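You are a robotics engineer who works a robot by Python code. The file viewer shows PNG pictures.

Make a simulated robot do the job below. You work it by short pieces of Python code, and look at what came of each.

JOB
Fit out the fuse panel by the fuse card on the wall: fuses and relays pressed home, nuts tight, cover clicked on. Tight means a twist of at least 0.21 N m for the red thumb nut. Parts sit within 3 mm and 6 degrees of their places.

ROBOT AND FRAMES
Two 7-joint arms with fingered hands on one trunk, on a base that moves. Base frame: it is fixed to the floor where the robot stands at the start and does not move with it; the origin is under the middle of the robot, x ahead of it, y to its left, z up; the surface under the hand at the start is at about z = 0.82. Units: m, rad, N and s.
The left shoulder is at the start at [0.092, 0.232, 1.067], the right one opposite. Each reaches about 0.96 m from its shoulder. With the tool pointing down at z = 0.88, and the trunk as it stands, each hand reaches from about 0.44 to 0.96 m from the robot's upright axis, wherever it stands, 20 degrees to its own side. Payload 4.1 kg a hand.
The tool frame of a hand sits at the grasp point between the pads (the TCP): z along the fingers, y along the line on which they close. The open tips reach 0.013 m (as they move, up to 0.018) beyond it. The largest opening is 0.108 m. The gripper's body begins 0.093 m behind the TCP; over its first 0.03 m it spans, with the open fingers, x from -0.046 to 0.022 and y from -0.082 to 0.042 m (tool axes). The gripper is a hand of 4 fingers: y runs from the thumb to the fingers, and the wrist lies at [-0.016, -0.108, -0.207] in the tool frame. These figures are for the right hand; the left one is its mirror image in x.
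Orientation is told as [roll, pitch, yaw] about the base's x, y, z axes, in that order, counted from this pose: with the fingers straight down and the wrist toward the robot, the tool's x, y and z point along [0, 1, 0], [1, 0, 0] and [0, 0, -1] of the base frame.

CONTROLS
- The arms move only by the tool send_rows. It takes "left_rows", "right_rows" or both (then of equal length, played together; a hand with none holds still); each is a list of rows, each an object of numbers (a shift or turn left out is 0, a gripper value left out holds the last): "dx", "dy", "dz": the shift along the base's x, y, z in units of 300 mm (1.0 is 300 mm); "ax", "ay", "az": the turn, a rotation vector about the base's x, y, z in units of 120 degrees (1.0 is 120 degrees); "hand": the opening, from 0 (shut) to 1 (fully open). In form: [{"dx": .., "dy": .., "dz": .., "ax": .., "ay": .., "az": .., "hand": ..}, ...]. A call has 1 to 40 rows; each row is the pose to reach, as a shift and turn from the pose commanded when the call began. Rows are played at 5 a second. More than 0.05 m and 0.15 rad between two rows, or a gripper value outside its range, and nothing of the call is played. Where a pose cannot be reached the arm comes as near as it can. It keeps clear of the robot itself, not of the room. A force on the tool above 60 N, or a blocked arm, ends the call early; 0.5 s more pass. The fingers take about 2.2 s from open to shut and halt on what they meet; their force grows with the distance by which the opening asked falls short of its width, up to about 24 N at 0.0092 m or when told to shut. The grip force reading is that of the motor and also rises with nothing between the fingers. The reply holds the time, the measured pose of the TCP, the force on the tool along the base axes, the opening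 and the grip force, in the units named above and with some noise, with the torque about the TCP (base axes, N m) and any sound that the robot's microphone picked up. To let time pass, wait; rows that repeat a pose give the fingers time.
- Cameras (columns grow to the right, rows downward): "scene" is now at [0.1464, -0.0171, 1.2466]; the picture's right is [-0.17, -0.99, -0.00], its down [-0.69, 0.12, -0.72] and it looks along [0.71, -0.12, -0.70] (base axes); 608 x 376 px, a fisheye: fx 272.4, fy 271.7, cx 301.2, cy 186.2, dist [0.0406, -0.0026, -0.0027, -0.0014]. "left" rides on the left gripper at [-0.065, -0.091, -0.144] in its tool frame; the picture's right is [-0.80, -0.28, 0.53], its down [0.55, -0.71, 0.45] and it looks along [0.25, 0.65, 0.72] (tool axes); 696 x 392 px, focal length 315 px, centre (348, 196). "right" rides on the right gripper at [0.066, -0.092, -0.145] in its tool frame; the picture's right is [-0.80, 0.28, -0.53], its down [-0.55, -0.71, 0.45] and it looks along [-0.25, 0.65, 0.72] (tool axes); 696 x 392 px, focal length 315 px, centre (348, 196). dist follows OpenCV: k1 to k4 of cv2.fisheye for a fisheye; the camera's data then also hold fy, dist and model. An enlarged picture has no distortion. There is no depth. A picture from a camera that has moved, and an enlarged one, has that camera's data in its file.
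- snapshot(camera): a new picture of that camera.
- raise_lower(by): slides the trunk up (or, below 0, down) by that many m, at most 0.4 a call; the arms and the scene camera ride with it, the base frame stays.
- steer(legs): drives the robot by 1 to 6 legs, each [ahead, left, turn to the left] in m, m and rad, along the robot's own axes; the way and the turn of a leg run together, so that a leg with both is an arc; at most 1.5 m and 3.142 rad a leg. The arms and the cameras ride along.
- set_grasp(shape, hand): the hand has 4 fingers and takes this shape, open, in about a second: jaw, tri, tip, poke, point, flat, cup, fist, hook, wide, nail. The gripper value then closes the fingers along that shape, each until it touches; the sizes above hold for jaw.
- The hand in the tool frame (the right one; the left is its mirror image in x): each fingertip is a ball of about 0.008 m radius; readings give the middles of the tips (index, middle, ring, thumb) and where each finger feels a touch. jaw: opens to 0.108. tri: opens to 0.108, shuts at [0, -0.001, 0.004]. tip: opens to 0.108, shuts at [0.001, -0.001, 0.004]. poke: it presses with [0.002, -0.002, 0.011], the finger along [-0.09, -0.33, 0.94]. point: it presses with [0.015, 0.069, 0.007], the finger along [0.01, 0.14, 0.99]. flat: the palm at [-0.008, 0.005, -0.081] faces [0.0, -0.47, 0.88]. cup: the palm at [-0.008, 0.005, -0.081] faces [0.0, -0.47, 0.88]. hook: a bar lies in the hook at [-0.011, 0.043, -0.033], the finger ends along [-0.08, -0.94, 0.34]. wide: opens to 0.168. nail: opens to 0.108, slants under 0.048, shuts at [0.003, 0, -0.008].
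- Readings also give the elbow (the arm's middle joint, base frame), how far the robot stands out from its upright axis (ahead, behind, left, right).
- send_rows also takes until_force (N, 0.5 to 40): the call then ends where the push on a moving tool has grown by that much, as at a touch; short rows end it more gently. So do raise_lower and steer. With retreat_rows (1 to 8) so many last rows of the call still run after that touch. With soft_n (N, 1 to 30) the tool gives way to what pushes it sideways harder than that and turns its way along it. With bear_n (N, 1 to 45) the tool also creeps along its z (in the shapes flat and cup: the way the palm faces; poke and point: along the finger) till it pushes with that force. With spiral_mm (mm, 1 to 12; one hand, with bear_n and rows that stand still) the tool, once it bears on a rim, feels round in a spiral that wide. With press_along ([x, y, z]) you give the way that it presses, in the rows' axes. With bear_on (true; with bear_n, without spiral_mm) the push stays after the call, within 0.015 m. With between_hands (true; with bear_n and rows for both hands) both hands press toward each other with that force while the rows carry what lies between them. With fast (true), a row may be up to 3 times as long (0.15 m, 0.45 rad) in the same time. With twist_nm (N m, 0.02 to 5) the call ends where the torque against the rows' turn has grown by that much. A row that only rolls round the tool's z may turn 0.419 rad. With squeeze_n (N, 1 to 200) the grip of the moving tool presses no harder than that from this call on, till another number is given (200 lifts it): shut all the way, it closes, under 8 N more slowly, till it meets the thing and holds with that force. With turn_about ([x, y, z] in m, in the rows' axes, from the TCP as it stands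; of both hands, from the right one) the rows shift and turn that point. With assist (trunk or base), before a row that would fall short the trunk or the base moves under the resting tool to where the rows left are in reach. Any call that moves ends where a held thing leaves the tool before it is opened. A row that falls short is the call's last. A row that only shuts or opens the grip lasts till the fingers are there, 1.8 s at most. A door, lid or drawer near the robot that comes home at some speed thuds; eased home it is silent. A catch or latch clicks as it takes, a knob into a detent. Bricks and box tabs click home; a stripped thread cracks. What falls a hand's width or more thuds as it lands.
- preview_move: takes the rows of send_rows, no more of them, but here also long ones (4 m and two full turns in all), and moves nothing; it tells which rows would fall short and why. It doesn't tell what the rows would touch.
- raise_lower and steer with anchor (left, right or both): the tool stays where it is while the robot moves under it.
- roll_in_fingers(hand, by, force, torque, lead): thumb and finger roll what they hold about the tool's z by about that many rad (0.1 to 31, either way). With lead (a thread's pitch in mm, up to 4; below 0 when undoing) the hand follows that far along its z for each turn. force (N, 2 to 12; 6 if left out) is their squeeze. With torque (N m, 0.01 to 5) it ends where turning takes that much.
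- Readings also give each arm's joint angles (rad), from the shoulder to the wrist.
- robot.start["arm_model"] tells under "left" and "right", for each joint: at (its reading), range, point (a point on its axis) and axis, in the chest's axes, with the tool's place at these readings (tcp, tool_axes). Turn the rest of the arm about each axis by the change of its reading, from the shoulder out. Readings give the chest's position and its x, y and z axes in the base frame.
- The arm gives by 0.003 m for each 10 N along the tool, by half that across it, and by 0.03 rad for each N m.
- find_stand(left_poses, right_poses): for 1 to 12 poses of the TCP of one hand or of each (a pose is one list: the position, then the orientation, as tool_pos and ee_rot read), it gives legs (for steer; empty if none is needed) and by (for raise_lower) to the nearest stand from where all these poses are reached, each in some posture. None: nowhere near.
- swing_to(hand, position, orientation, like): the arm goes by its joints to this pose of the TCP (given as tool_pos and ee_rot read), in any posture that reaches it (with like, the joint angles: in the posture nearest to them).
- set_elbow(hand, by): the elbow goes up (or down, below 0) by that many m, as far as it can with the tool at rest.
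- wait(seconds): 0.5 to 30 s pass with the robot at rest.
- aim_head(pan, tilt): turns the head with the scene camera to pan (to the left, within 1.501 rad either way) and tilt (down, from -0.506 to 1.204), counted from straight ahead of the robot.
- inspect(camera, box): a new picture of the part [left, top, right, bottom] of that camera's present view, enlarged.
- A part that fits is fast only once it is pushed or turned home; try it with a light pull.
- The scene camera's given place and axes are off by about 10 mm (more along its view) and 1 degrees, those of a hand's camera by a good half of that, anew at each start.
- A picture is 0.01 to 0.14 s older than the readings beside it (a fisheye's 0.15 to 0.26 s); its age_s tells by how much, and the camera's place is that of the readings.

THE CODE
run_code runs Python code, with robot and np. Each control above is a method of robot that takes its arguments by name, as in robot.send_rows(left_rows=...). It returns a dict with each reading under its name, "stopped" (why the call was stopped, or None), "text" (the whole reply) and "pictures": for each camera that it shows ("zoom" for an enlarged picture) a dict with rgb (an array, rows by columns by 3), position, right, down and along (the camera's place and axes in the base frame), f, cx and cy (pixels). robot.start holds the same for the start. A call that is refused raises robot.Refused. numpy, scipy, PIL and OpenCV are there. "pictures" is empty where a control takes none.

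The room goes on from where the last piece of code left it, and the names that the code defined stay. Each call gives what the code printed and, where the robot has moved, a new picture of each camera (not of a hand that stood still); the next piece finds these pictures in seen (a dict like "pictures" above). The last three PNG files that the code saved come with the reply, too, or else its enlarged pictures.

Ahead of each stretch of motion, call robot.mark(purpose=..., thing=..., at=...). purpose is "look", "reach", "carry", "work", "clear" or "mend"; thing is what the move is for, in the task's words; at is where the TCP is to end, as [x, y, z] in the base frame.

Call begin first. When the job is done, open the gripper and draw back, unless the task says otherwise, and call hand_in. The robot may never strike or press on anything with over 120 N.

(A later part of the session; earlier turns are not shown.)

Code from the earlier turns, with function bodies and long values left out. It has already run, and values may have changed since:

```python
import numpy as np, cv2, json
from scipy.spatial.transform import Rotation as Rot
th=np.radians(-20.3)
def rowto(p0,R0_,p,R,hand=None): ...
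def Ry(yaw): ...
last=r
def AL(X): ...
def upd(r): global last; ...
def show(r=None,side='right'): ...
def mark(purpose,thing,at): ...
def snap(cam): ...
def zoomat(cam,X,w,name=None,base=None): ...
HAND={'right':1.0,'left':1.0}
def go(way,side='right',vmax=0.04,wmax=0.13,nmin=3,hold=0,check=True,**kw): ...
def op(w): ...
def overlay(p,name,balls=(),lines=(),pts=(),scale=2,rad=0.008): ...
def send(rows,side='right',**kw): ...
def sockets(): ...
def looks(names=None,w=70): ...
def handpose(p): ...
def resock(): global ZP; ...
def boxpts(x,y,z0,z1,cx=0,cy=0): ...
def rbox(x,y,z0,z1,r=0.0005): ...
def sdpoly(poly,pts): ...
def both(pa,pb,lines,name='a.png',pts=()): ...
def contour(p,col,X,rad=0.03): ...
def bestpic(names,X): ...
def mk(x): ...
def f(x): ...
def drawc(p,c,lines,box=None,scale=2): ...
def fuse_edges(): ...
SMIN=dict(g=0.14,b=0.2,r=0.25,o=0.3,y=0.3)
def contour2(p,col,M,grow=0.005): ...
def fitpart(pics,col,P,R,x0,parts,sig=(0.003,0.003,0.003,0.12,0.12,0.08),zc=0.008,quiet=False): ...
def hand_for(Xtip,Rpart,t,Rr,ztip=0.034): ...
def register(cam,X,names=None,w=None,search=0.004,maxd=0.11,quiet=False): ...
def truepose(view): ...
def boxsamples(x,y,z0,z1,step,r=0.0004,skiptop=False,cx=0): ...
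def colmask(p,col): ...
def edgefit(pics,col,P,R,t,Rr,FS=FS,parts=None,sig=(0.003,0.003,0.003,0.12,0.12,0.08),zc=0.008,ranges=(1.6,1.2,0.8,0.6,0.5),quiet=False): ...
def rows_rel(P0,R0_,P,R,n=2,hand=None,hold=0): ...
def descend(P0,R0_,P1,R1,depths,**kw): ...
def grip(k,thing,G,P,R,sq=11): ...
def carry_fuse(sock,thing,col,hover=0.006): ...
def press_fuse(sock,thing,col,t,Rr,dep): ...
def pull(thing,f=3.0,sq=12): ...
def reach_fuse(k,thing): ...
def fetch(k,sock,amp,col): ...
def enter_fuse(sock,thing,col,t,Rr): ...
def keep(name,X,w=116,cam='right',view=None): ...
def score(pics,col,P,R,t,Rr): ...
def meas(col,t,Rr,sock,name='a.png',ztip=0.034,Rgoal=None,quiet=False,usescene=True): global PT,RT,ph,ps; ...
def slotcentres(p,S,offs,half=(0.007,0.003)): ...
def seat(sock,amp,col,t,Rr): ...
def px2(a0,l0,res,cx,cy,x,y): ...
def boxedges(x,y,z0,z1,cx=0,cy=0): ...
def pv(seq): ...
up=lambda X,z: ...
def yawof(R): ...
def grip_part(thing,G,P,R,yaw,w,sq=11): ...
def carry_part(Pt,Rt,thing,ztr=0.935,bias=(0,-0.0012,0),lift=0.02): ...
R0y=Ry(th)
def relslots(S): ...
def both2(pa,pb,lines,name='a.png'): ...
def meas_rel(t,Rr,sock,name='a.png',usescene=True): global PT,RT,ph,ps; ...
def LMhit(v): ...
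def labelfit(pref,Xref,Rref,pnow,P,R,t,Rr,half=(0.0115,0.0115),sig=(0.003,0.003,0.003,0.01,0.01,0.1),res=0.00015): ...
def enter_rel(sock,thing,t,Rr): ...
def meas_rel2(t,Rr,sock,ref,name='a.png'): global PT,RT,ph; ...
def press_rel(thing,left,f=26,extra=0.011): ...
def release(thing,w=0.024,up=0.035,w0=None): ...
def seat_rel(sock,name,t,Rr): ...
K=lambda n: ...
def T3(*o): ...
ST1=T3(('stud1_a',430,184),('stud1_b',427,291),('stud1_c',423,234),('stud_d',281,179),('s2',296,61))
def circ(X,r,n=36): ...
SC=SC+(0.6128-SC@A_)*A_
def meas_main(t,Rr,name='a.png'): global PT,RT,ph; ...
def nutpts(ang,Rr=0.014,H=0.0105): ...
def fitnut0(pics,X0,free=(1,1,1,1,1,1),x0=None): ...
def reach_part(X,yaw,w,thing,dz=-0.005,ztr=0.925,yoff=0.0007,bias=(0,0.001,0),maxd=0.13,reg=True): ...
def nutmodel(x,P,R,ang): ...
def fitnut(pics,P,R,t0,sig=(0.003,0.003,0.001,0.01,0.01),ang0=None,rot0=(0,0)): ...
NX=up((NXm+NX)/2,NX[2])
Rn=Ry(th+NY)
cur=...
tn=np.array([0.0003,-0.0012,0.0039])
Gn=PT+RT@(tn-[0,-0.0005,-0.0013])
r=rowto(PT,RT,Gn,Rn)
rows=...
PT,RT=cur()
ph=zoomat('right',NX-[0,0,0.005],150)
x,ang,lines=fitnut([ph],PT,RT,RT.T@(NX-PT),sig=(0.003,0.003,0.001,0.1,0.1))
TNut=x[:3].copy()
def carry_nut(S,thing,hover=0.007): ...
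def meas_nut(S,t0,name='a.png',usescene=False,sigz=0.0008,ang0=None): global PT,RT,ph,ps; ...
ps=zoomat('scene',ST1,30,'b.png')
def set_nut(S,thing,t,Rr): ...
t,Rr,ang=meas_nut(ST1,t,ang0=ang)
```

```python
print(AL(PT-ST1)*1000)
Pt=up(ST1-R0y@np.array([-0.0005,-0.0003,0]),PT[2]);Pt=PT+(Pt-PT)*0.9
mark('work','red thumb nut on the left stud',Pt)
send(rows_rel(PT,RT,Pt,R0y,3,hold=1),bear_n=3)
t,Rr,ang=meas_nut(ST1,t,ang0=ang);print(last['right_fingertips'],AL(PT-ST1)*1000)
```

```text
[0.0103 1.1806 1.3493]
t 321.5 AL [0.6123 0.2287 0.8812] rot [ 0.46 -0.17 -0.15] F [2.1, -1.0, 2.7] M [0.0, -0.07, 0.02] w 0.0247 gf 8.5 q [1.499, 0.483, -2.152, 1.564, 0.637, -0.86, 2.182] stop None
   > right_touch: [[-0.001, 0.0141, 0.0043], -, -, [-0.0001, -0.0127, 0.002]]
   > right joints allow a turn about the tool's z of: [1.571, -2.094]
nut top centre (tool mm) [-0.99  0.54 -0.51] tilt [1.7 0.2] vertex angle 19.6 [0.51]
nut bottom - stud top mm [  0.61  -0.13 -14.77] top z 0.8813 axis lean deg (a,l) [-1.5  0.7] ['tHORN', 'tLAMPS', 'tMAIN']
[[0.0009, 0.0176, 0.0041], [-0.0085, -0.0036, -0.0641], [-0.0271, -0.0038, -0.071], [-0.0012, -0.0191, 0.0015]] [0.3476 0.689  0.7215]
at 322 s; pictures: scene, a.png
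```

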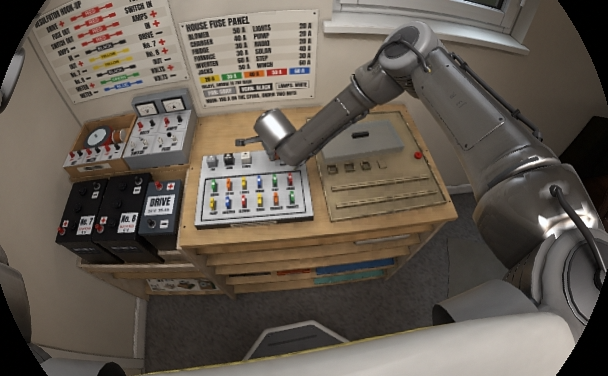

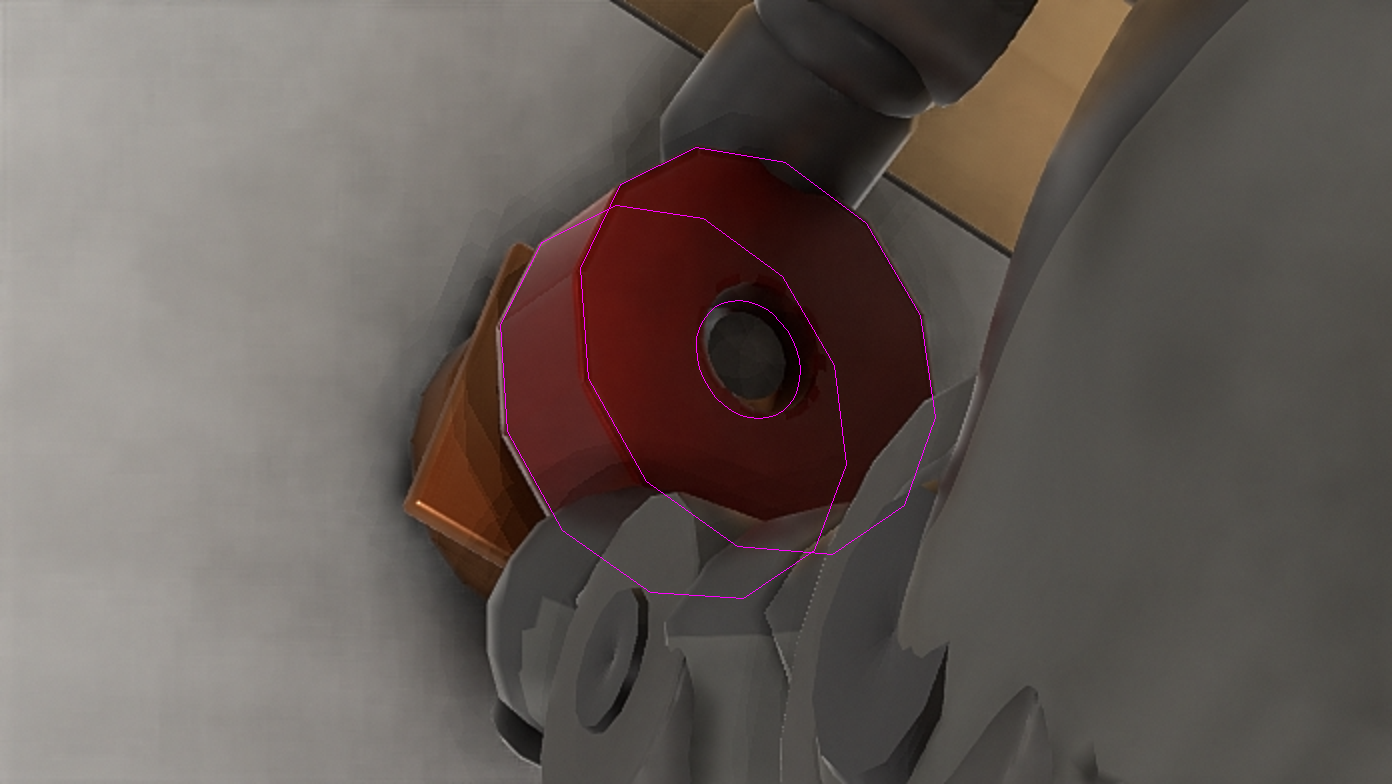

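```python
mark('work','red thumb nut on the left stud',PT-[0,0,0.003])
r=upd(robot.roll_in_fingers(hand='right',by=6.3,force=6,torque=0.28,lead=1.25));show(r)
t,Rr,ang=meas_nut(ST1,t,sigz=0.002);print(last['right_fingertips'],AL(PT-ST1)*1000)
```

```text
t 407.1 AL [0.6179 0.2304 0.8933] rot [ 1.43  1.2  34.62] F [3.2, -0.3, -0.2] M [0.0, -0.06, -0.02] w 0.0224 gf 6.1 q [1.241, 0.653, -1.73, 1.536, 0.674, -0.62, 1.216] stop the grip shut on nothing
   > right_mean force: [3.16, 0.6, -0.51]
   > right_touch: [[-0.0018, 0.0087, 0.011], -, -, -]
   > fingers rolled: 3.979
   > strokes: 5
   > stopped: the grip shut on nothing
nut top centre (tool mm) [ 3.98 -5.88  1.19] tilt [-3.7 -0.7] vertex angle 1.3 [0.18]
nut bottom - stud top mm [-0.06  3.64 -5.34] top z 0.8907 axis lean deg (a,l) [1.7 2. ] ['tFAN', 'tHORN', 'tLAMPS', 'tMAIN', 'tWINCH']
[[0.0016, 0.0088, 0.0049], [-0.0085, -0.0036, -0.0641], [-0.0271, -0.0038, -0.071], [-0.0031, -0.0278, 0.0023]] [ 6.9138  3.2762 11.6085]
at 410 s; pictures: scene, right, a.png
```

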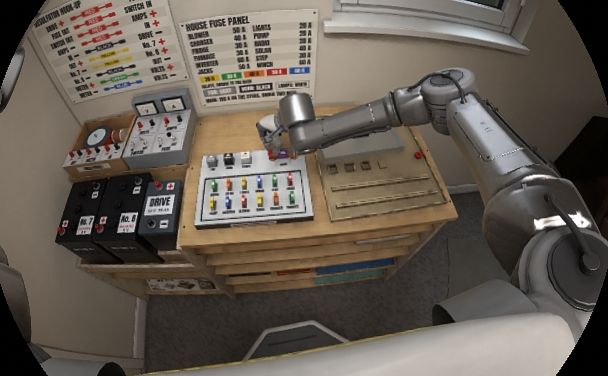

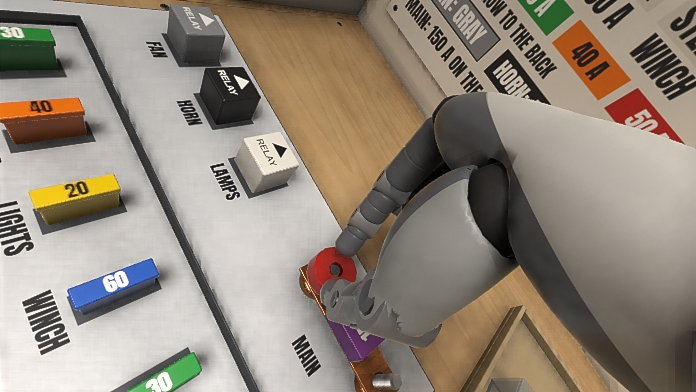

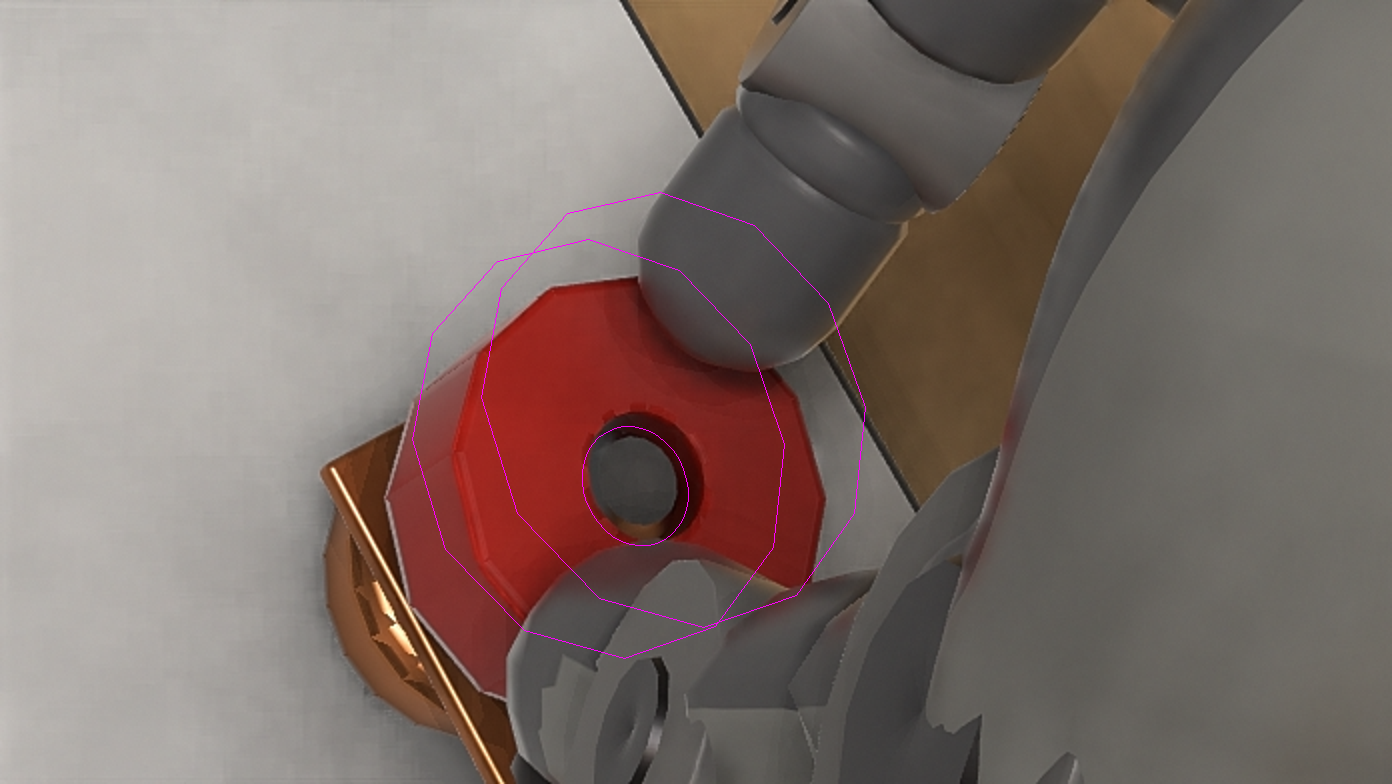

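```python
def nut_on(S,z0=0.8805,name='a.png',usescene=True,quiet=False):
    global ph,ps,PT,RT
    vh=register('right',S,maxd=0.25,quiet=True);PT,RT=truepose(vh)
    ph=zoomat('right',up(S,z0-0.006),170);ph['view']=vh;pics=[ph]
    if usescene:
        vs=register('scene',S,maxd=0.2,quiet=True);ps=zoomat('scene',up(S,z0-0.006),25);ps['view']=vs
    Pn=up(S,z0);x,ang,lines=fitnut(pics,Pn,R0y,np.zeros(3),sig=(0.0001,0.0001,0.003,0.004,0.004))
    print('nut top z',round(z0-x[2],4),'hand-axis',np.round(AL(PT-S)*1000,2))
    if usescene: both2(ph,ps,lines+[circ(S,0.003)],name)
    else: overlay(ph,name,lines=lines+[circ(S,0.003)])
    return z0-x[2],ang
SMIN['r']=0.36
zn,ang=nut_on(ST1)
p=zoomat('right',SC-[0,0,0.012],300,'b.png')
```

```text
nut top centre (tool mm) [-0.    0.06 -1.64] tilt [ 0. -0.] vertex angle 3.8 [0.51]
nut top z 0.8821 hand-axis [ 6.89  3.22 11.69]
at 419 s; pictures: a.png, b.png
```

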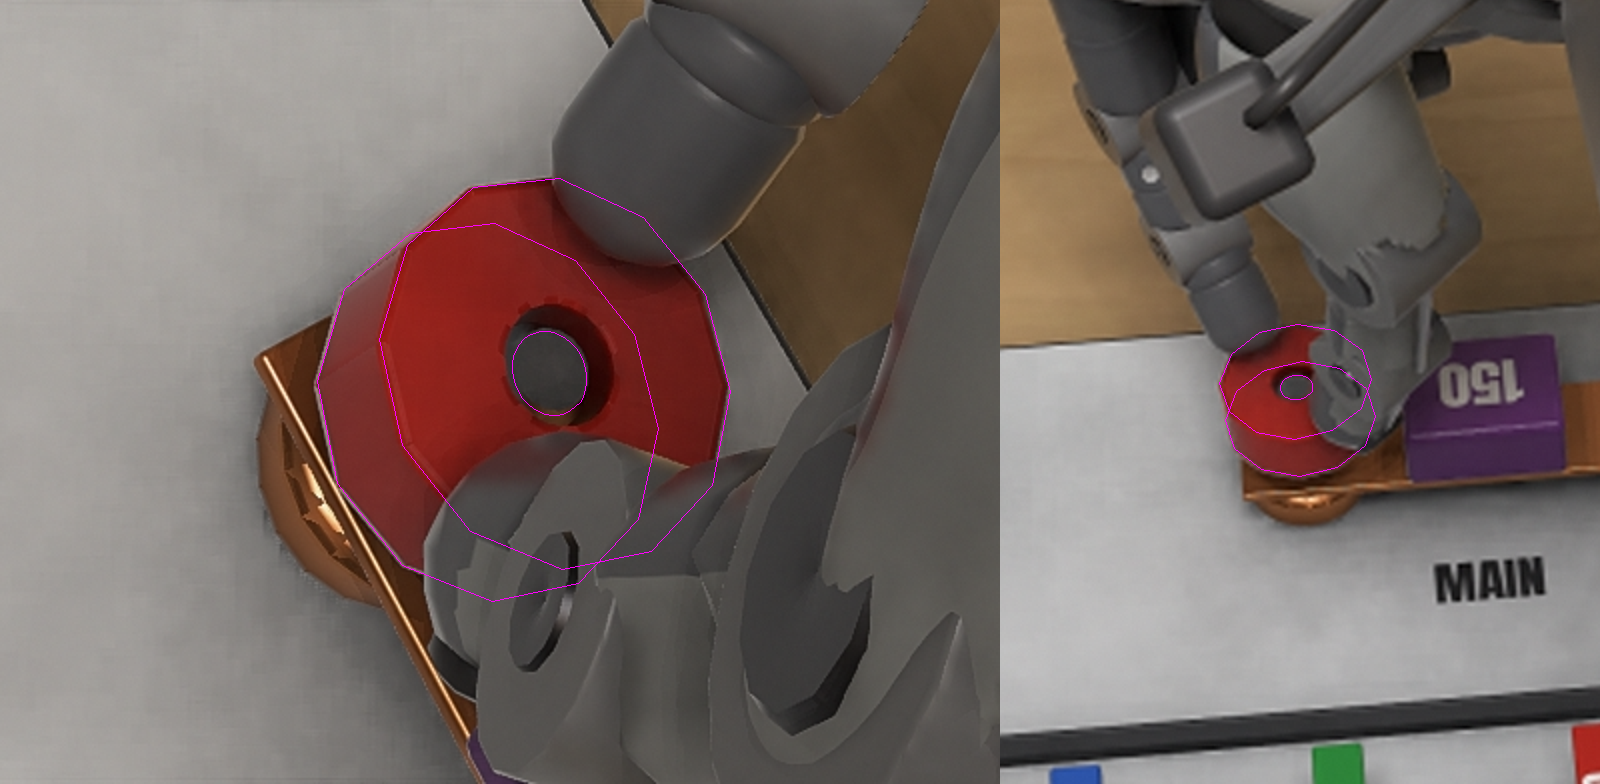

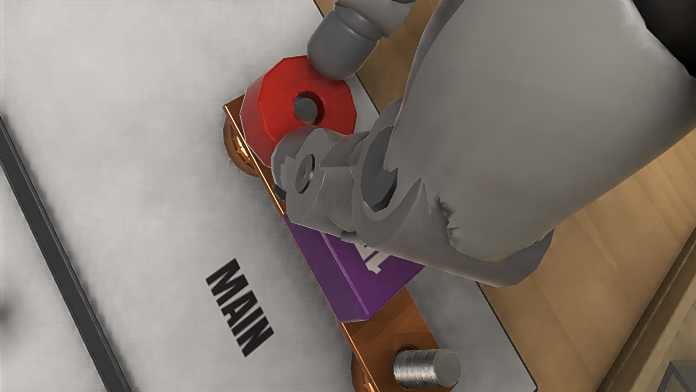

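```python
Y0=np.radians(32)
def axis_pose(S,yaw,z,off=(-0.0004,-0.0008)):
    R=Ry(th+yaw);return up(S-R@np.array([off[0],off[1],0]),z),R
Pt,Rt=axis_pose(ST1,Y0,zn-0.0015)
mark('mend','red thumb nut on the left stud',Pt)
P,R=cur();d=P-PT
r1=rowto(PT,RT,up((PT+Pt)/2,PT[2]+0.002),Rt,op(0.032));r2=rowto(PT,RT,up(Pt,PT[2]+0.001),Rt,op(0.037));r3=rowto(PT,RT,up(Pt,Pt[2]+0.006),Rt,op(0.037));r4=rowto(PT,RT,Pt,Rt,op(0.036))
send([r1,r2,r2,r3,r4])
zn,ang=nut_on(ST1);print(last['right_fingertips'],RT.T@(up(ST1,zn)-PT)*1000)
```

```text
t 421.3 AL [0.6104 0.2279 0.8809] rot [ 0.    0.   32.33] F [-0.1, -0.2, 0.5] M [-0.02, -0.02, -0.02] w 0.0366 gf 0.1 q [1.185, 0.648, -1.698, 1.55, 0.557, -0.681, 1.286] stop None
   > right joints allow a turn about the tool's z of: [2.094, -0.698]
nut top centre (tool mm) [ 0.12  0.07 -1.47] tilt [0.1 0. ] vertex angle 2.6 [0.75]
nut top z 0.882 hand-axis [-0.46 -0.02  0.62]
[[0.0001, 0.0266, 0.0041], [-0.0091, -0.0039, -0.0511], [-0.0273, -0.0087, -0.0599], [-0.0022, -0.0267, 0.0031]] [-0.234   0.4021 -1.3207]
at 421 s; pictures: scene, right, a.png
```

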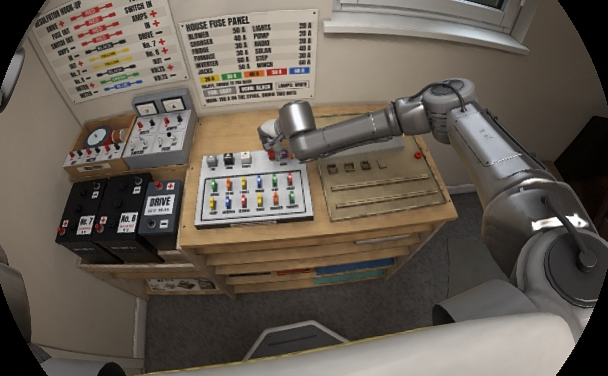

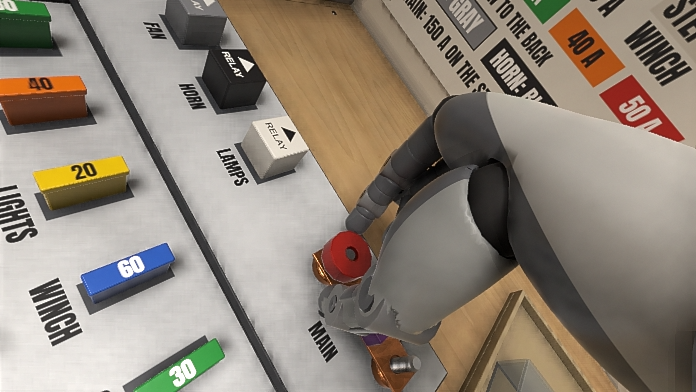

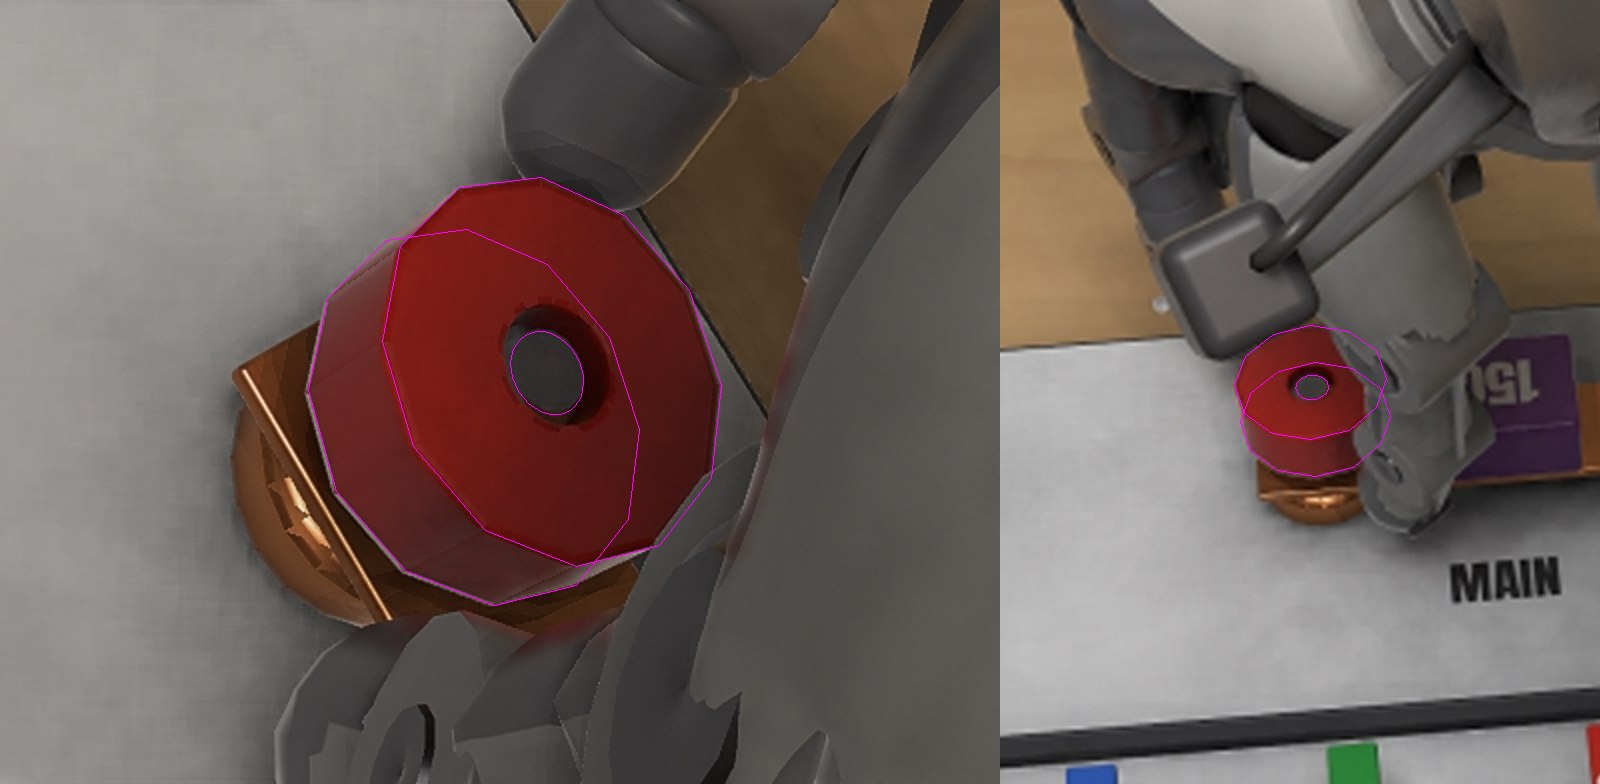

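```python
def zrows(ang,n,hand=None,dz=0.0,prof=None):
    out=[]
    for i in range(1,n+1):
        s=i/n
        r=dict(az=float(ang*s/np.radians(120)))
        if dz: r['dz']=float(dz*s/0.3)
        if hand is not None: r['hand']=float(hand)
        out.append(r)
    return out
mark('work','red thumb nut on the left stud',PT)
send([dict(hand=0.0)],squeeze_n=9);print(last['right_fingertips'])
z1,a1=nut_on(ST1,zn,usescene=False)
send(zrows(-np.radians(64),4),bear_n=3,twist_nm=0.15);print(last['right_fingertips'])
z2,a2=nut_on(ST1,zn,usescene=False,name='b.png')
```

```text
t 422.8 AL [0.6108 0.2284 0.881 ] rot [ 0.   -0.06 32.45] F [1.9, 0.5, -0.4] M [0.03, -0.05, 0.01] w 0.0233 gf 9.0 q [1.185, 0.648, -1.696, 1.55, 0.555, -0.681, 1.286] stop None
   > right_mean force: [0.71, 0.3, 0.21]
   > right_touch: [[-0.001, 0.0146, 0.0051], -, -, [-0.0003, -0.0127, 0.0029]]
   > right joints allow a turn about the tool's z of: [2.094, -0.698]
[[0.0005, 0.0193, 0.0037], [-0.0083, -0.0043, -0.0559], [-0.0272, -0.0069, -0.0651], [-0.0019, -0.019, 0.0034]]
nut top centre (tool mm) [ 0.02  0.02 -0.02] tilt [ 0.1 -0. ] vertex angle 3.4 [0.48]
nut top z 0.882 hand-axis [-0.11  0.48  0.52]
t 424.2 AL [0.6143 0.2283 0.8796] rot [  0.11  -0.29 -31.72] F [3.2, 0.9, 3.3] M [0.01, 0.02, 0.04] w 0.0231 gf 8.5 q [1.07, 0.368, -1.435, 1.389, 0.543, -1.55, 2.035] stop None
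   > right_touch: [[-0.001, 0.014, 0.0047], -, -, [0.0012, -0.0131, 0.0031]]
   > right joints allow a turn about the tool's z of: [1.047, -1.571]
[[0.0005, 0.0193, 0.0037], [-0.0088, -0.002, -0.0631], [-0.0272, -0.0038, -0.0714], [-0.0019, -0.019, 0.0034]]
nut top centre (tool mm) [ 0.14  0.18 -0.41] tilt [-0. -0.] vertex angle 9.1 [0.62]
nut top z 0.8824 hand-axis [-0.01 -0.21  0.88]
at 424 s; pictures: scene, right, a.png, b.png
```

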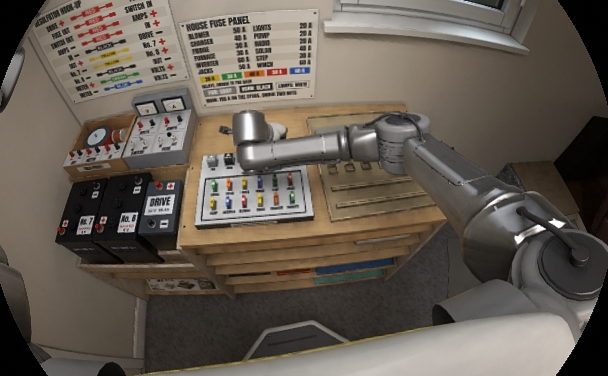

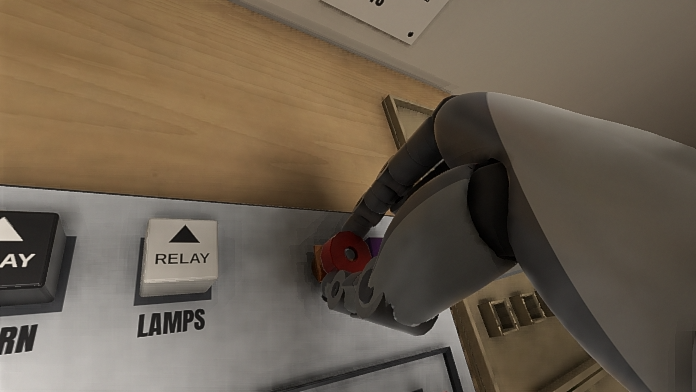

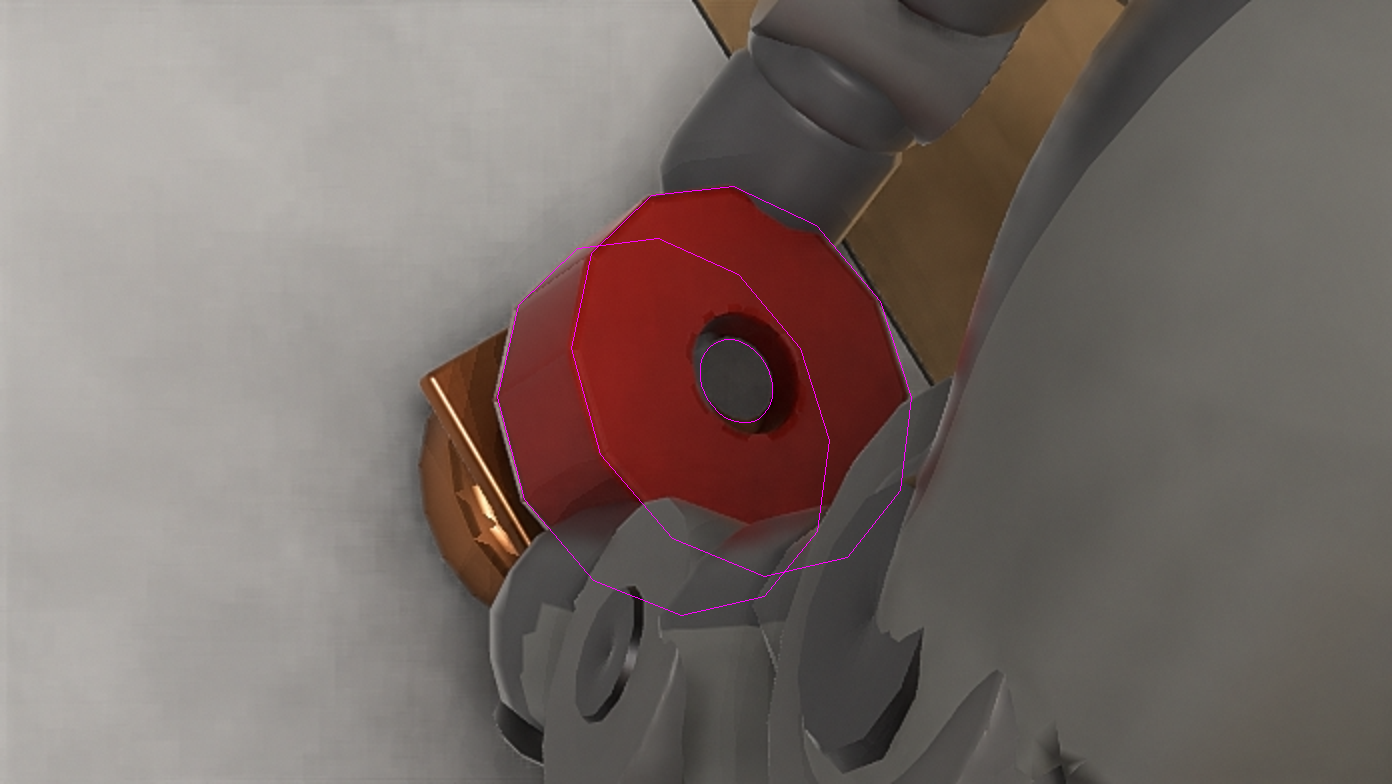

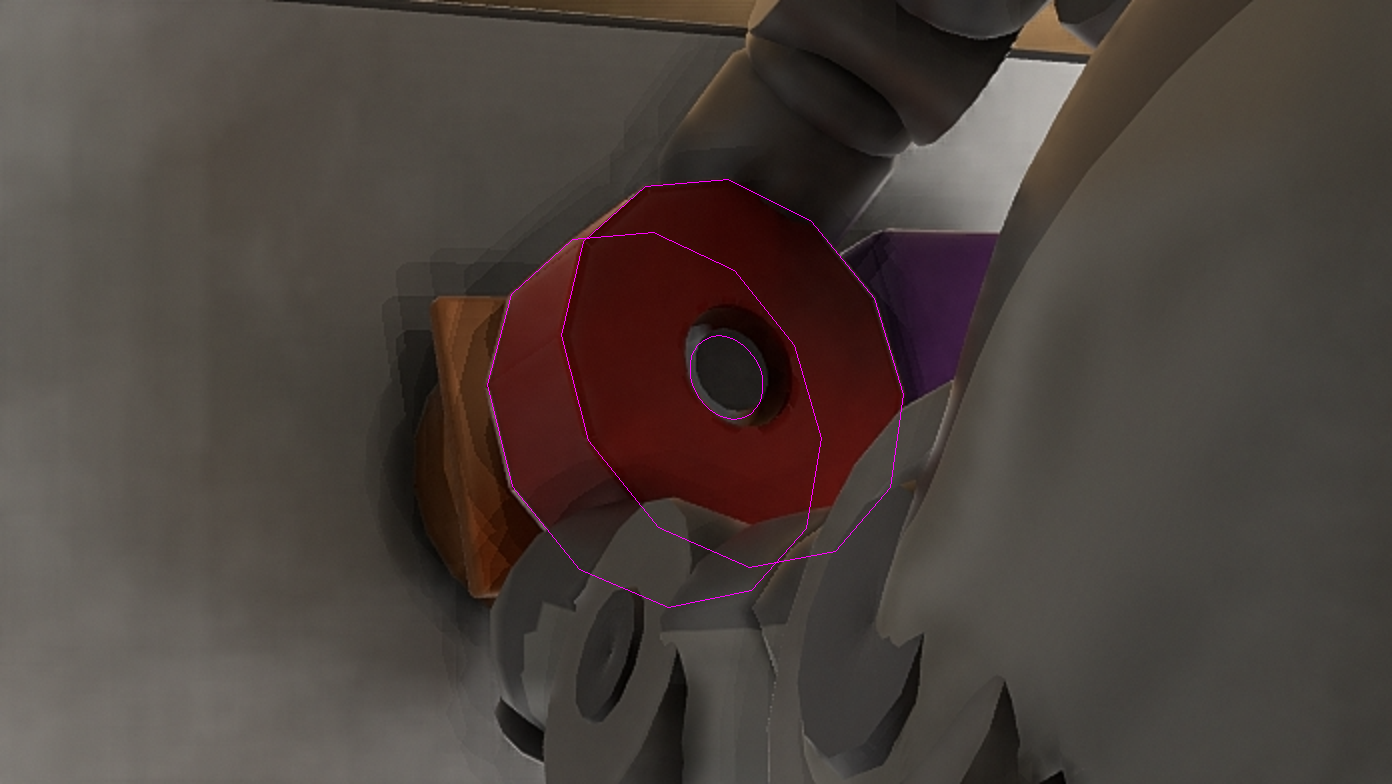

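```python
import inspect as _i
z,ang=nut_on(ST1,0.882,'a.png',usescene=True)
print(np.degrees(ang), yawof(RT), PT)
p=snap('right')
from PIL import Image
Image.fromarray(p['rgb']).save('b.png')
```

```text
nut top centre (tool mm) [ 0.14  0.17 -0.36] tilt [-0. -0.] vertex angle 9.0 [0.58]
nut top z 0.8824 hand-axis [-0.01 -0.21  0.88]
9.022641949518093 -0.5531422066723977 [0.6536 0.0008 0.8809]
at 424 s; pictures: a.png, b.png
```

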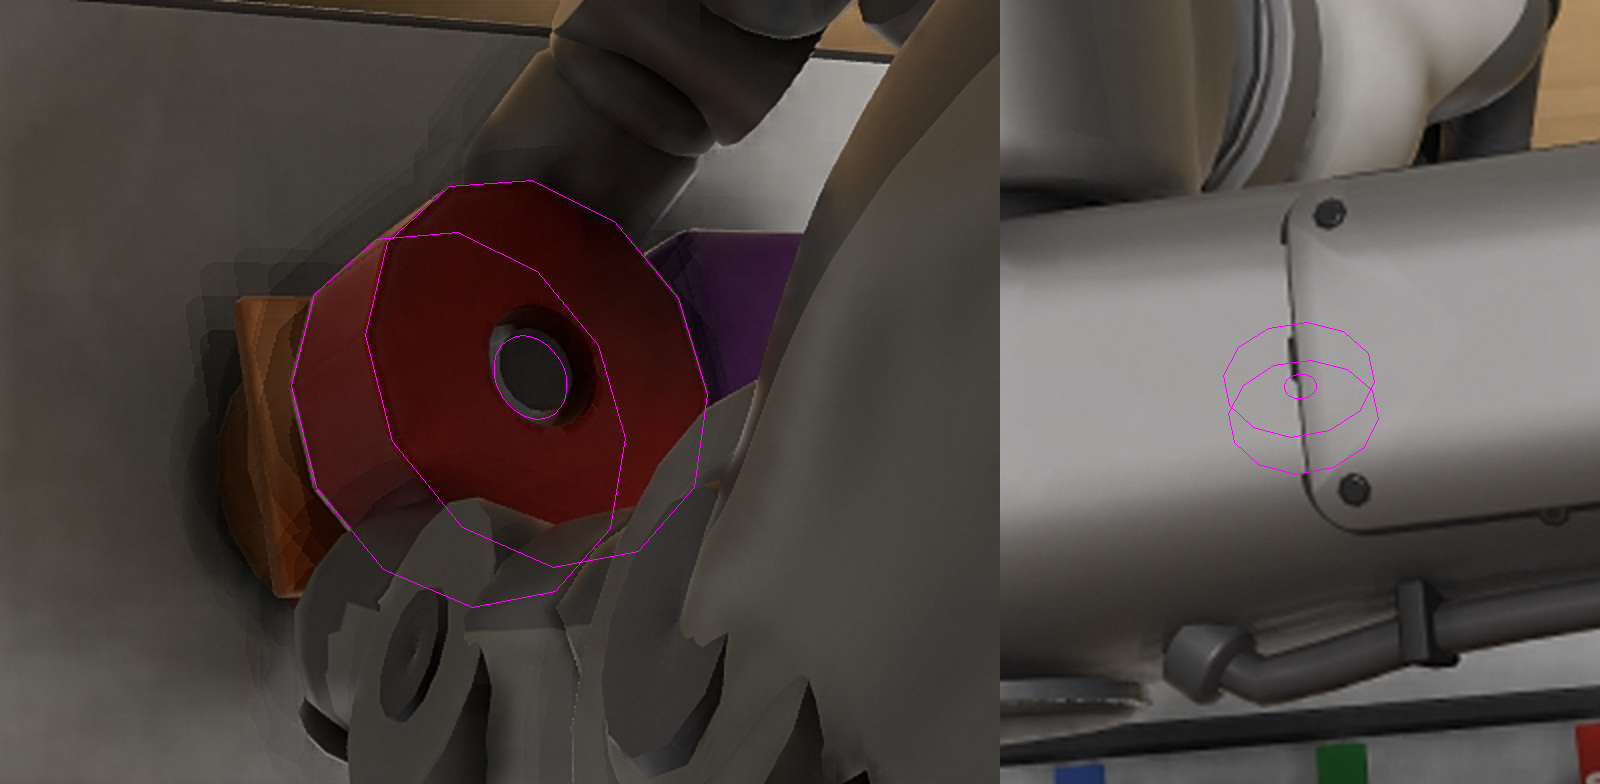

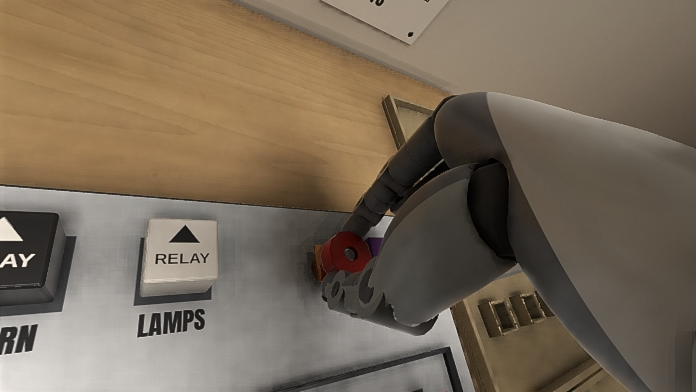

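```python
def brief(tag=''):
    print(tag,'t',last['t'],'z',last['right_tool_pos'][2],'yaw',round(np.degrees(last['right_ee_rot'][2]-th),1),'F',last['right_ft_force'],'M',last['right_moment'],'w',last['right_gripper_width'],'g',last['right_grip_force'],'stopped',last['stopped'],[l for l in last['text'].split('\n') if 'sound' in l or 'heard' in l])
def sendq(rows,**kw):
    r=upd(robot.send_rows(right_rows=rows,**kw))
    hs=[x['hand'] for x in rows if 'hand' in x]
    if hs: HAND['right']=hs[-1]
    return r
def regrip(S,zg,y1=np.radians(32),w=0.032,sq=9):
    P,R=cur();Pt,Rt=axis_pose(S,y1,zg);a=y1-yawof(R)
    rows=[dict(hand=op(w))]+zrows(a,3,op(w))
    rows+=[dict(rows[-1],hand=0.0)]
    return sendq(rows,squeeze_n=sq)
mark('work','red thumb nut',up(ST1,0.88))
rows=[dict(hand=op(0.032))]+zrows(np.radians(64),3,op(0.032))
sendq(rows);brief('back')
print(last['text'])
z,ang=nut_on(ST1,0.882,'a.png',usescene=True)
```

```text
back t 427.2 z 0.8784 yaw 31.9 F [-0.4, 0.0, -0.7] M [0.01, 0.01, -0.02] w 0.032 g 0.1 stopped None []
t: 427.2
left_tool_pos: [0.6687, 0.1248, 1.4355]
left_ee_rot: [0.002, 0.001, -0.243]
left_ft_force: [1.0, 0.8, 0.0]
left_moment: [-0.04, 0.02, 0.0]
left_gripper_width: 0.1075
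left_grip_force: 0.0
left_shape: jaw
left_fingertips: [[-0.0085, 0.061, 0.0035], [0.0096, 0.0628, 0.0045], [0.0287, 0.0629, -0.0005], [0.0076, -0.0609, 0.0024]]
left_joint angles: [1.707, 0.723, -0.85, 1.635, 1.213, -1.834, 1.148]
left_elbow: [0.4967, 0.4453, 1.4565]
right_tool_pos: [0.6528, 0.0011, 0.8784]
right_ee_rot: [-0.005, -0.004, 0.203]
right_ft_force: [-0.4, 0.0, -0.7]
right_moment: [0.01, 0.01, -0.02]
right_gripper_width: 0.032
right_grip_force: 0.1
right_shape: tip
right_fingertips: [[-0.0002, 0.0225, 0.0043], [-0.0092, -0.0038, -0.052], [-0.0272, -0.0071, -0.0598], [-0.0008, -0.0245, 0.003]]
right_joint angles: [1.136, 0.639, -1.632, 1.541, 0.55, -0.714, 1.236]
right_elbow: [0.3064, -0.2462, 1.216]
right joints allow a turn about the tool's z of: [2.094, -0.524]
trunk travel left (down, up): [-0.83, 0.11]
robot x, y, heading: [-0.0149, 0.2239, -0.245]
stands out: [0.771, 0.289, 0.418, 0.456]
chest position: [-0.0078, 0.2214, 1.3238]
chest axes: [[0.9702, -0.2421, -0.0052], [0.2421, 0.9702, 0.0001], [0.0051, -0.0013, 1.0]]
head pan, tilt: [-0.218, 0.981]
nut top centre (tool mm) [-0.11 -0.03  0.29] tilt [ 0.1 -0.1] vertex angle 9.7 [0.59]
nut top z 0.8817 hand-axis [ 0.04  0.1  -3.54]
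at 427 s; pictures: scene, right, a.png
```

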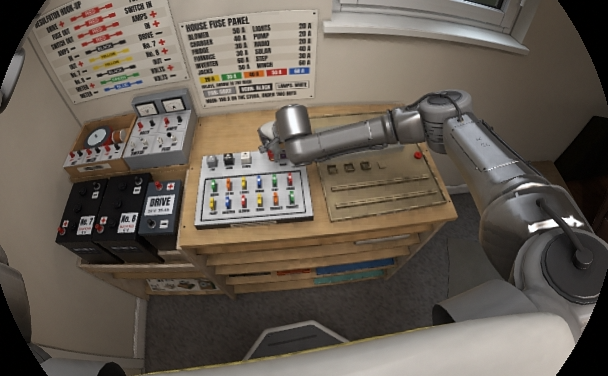

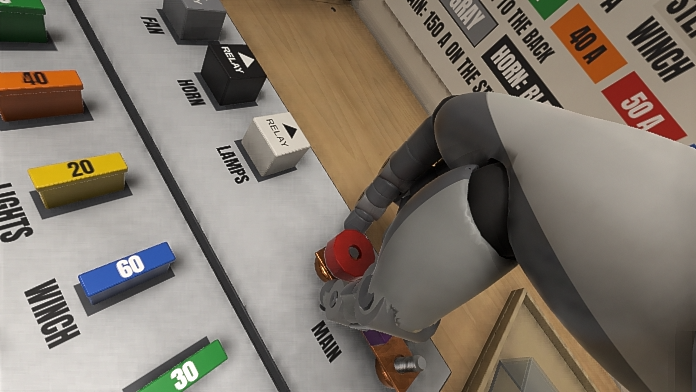

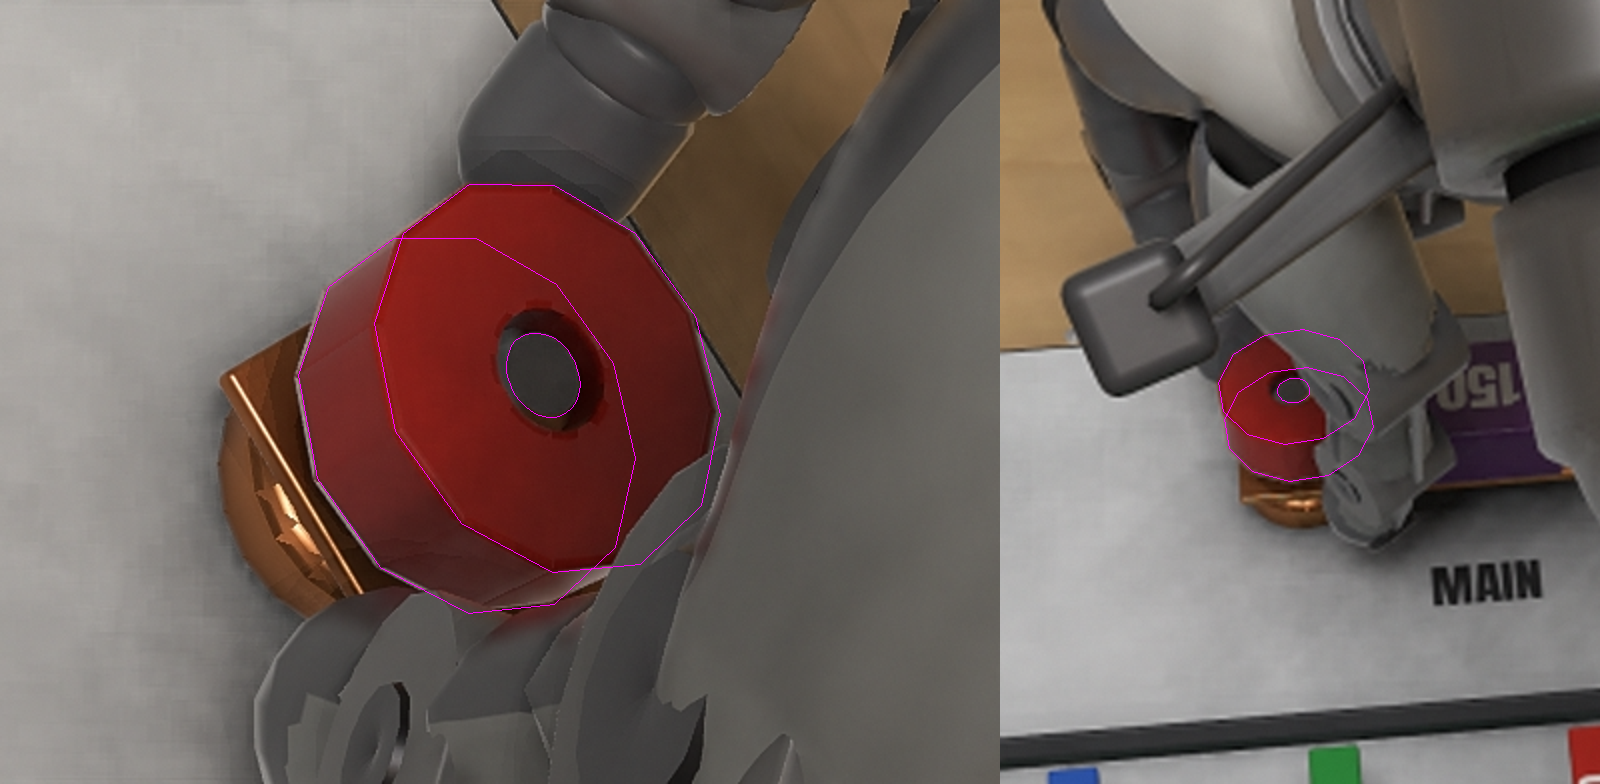

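```python
def stroke_rows(n,ang=np.radians(64),w=0.032,z0=0.0,dzs=-0.003,adv=0.00022,xy=(0,0)):
    rows=[];u=np.radians(120)
    def R_(a,z,h): return dict(dx=xy[0]/0.3,dy=xy[1]/0.3,dz=float(z/0.3),az=float(a/u),hand=float(h))
    if abs(z0)>3e-4 or max(map(abs,xy))>3e-4: rows.append(R_(0,z0,op(w)))
    z=z0
    for k in range(n):
        rows.append(R_(0,z,0))
        for s in (1/3,2/3,1): rows.append(R_(-ang*s,z+dzs*s,0))
        rows.append(R_(-ang,z+dzs,op(w)))
        z2=z-adv
        for s in (1/3,2/3,1): rows.append(R_(-ang*(1-s),z+dzs+(z2-z-dzs)*s,op(w)))
        z=z2
    return rows
mark('work','red thumb nut',up(ST1,0.879))
sendq(stroke_rows(4,z0=0.0028),squeeze_n=9,twist_nm=0.15);brief('4 strokes')
z,ang=nut_on(ST1,0.881,'a.png',usescene=True)
```

```text
4 strokes t 439.8 z 0.8802 yaw 32.1 F [-0.6, 0.0, -0.4] M [0.06, -0.02, 0.01] w 0.0327 g 0.0 stopped None []
nut top centre (tool mm) [0.09 0.01 0.09] tilt [0.  0.1] vertex angle 21.5 [0.77]
nut top z 0.8809 hand-axis [-1.07 -0.72 -0.54]
at 440 s; pictures: scene, a.png
```

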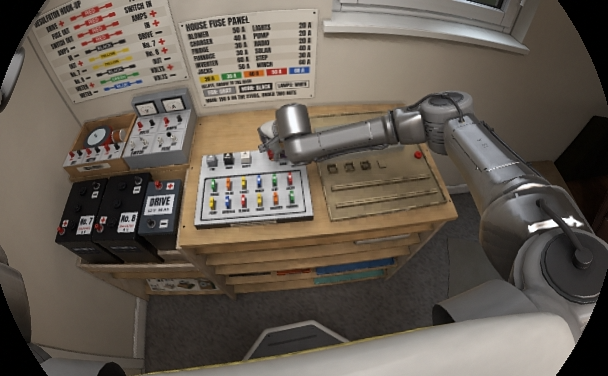

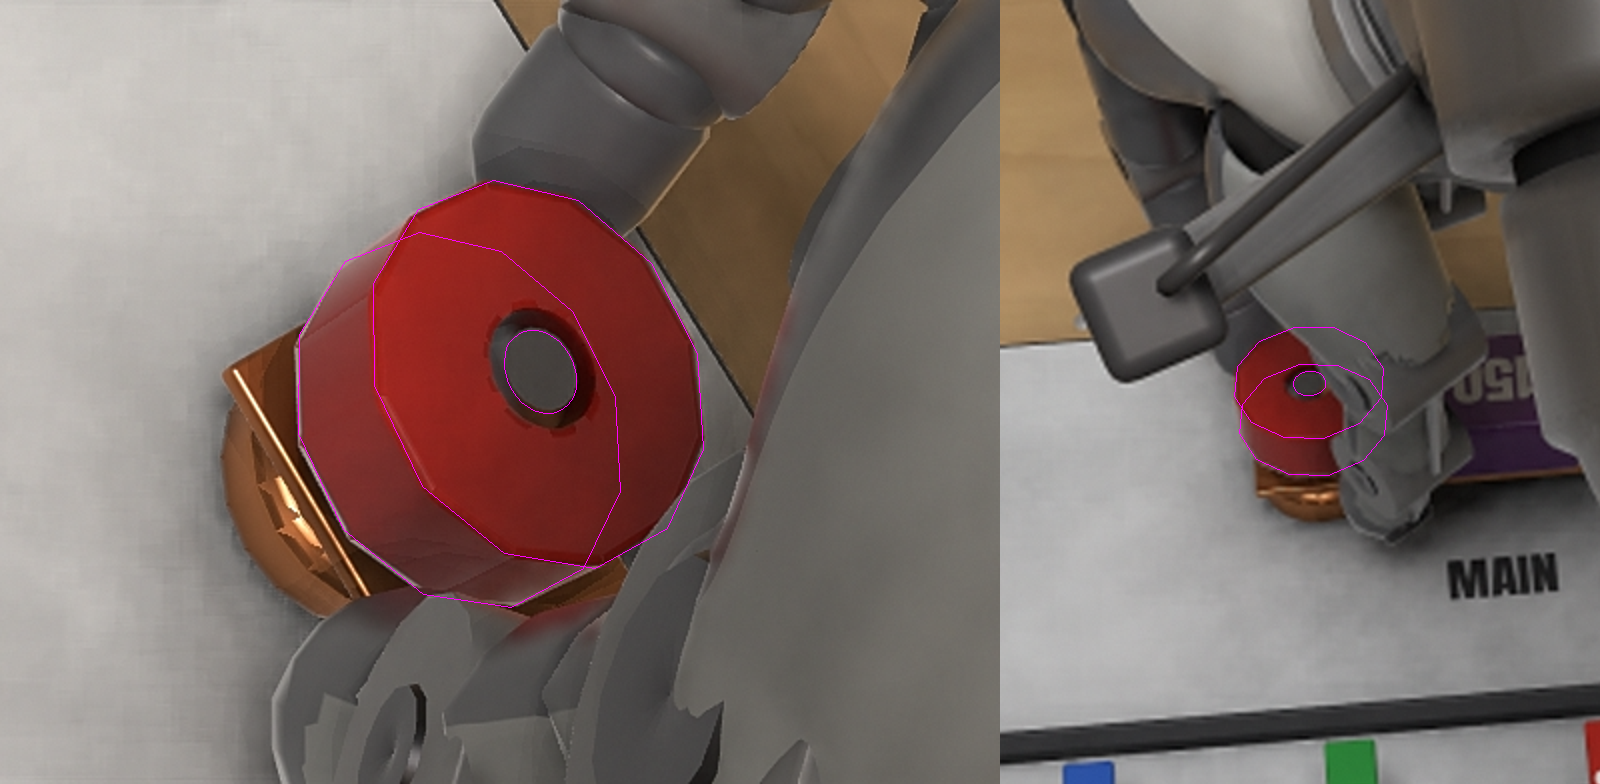

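```python
def run_down(S,z,sets=3,sq=12,tw=0.15,n=4):
    for k in range(sets):
        Pt,Rt=axis_pose(S,yawof(RT),z-0.002,off=(0,0))
        d=Pt-PT;xy=d[:2]*0.6;z0=d[2]*0.7
        rows=stroke_rows(n,z0=z0,xy=tuple(float(v) for v in xy))
        mark('work','red thumb nut',up(S,z-0.003))
        sendq(rows,squeeze_n=sq,twist_nm=tw);brief('set %d'%k)
        z2,ang=nut_on(S,z-0.0008,'a.png',usescene=(k==sets-1 or last['stopped'] is not None))
        dz=z-z2;z=z2
        if last['stopped'] or dz<0.0002: break
    return z
z=run_down(ST1,z,3)
```

```text
set 0 t 453.6 z 0.878 yaw 32.4 F [-0.7, -0.6, 0.3] M [0.04, -0.05, 0.0] w 0.0331 g 0.1 stopped None []
nut top centre (tool mm) [ 0.02 -0.02 -0.04] tilt [0.1 0. ] vertex angle 21.1 [0.67]
nut top z 0.8801 hand-axis [ 0.85  0.47 -2.05]
set 1 t 467.3 z 0.8784 yaw 32.3 F [-0.7, -0.4, -0.3] M [-0.02, 0.01, 0.0] w 0.0336 g 0.0 stopped None []
nut top centre (tool mm) [-0.05 -0.03  0.09] tilt [0.1 0. ] vertex angle 18.3 [0.61]
nut top z 0.8793 hand-axis [ 0.04  0.06 -2.1 ]
set 2 t 480.3 z 0.8766 yaw 32.4 F [0.9, -0.4, -0.3] M [0.04, 0.0, 0.03] w 0.0339 g 0.1 stopped None []
nut top centre (tool mm) [ 0.01 -0.01  0.05] tilt [0.1 0. ] vertex angle 21.7 [0.68]
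nut top z 0.8784 hand-axis [ 0.49  0.82 -4.14]
at 480 s; pictures: scene, right, a.png
```

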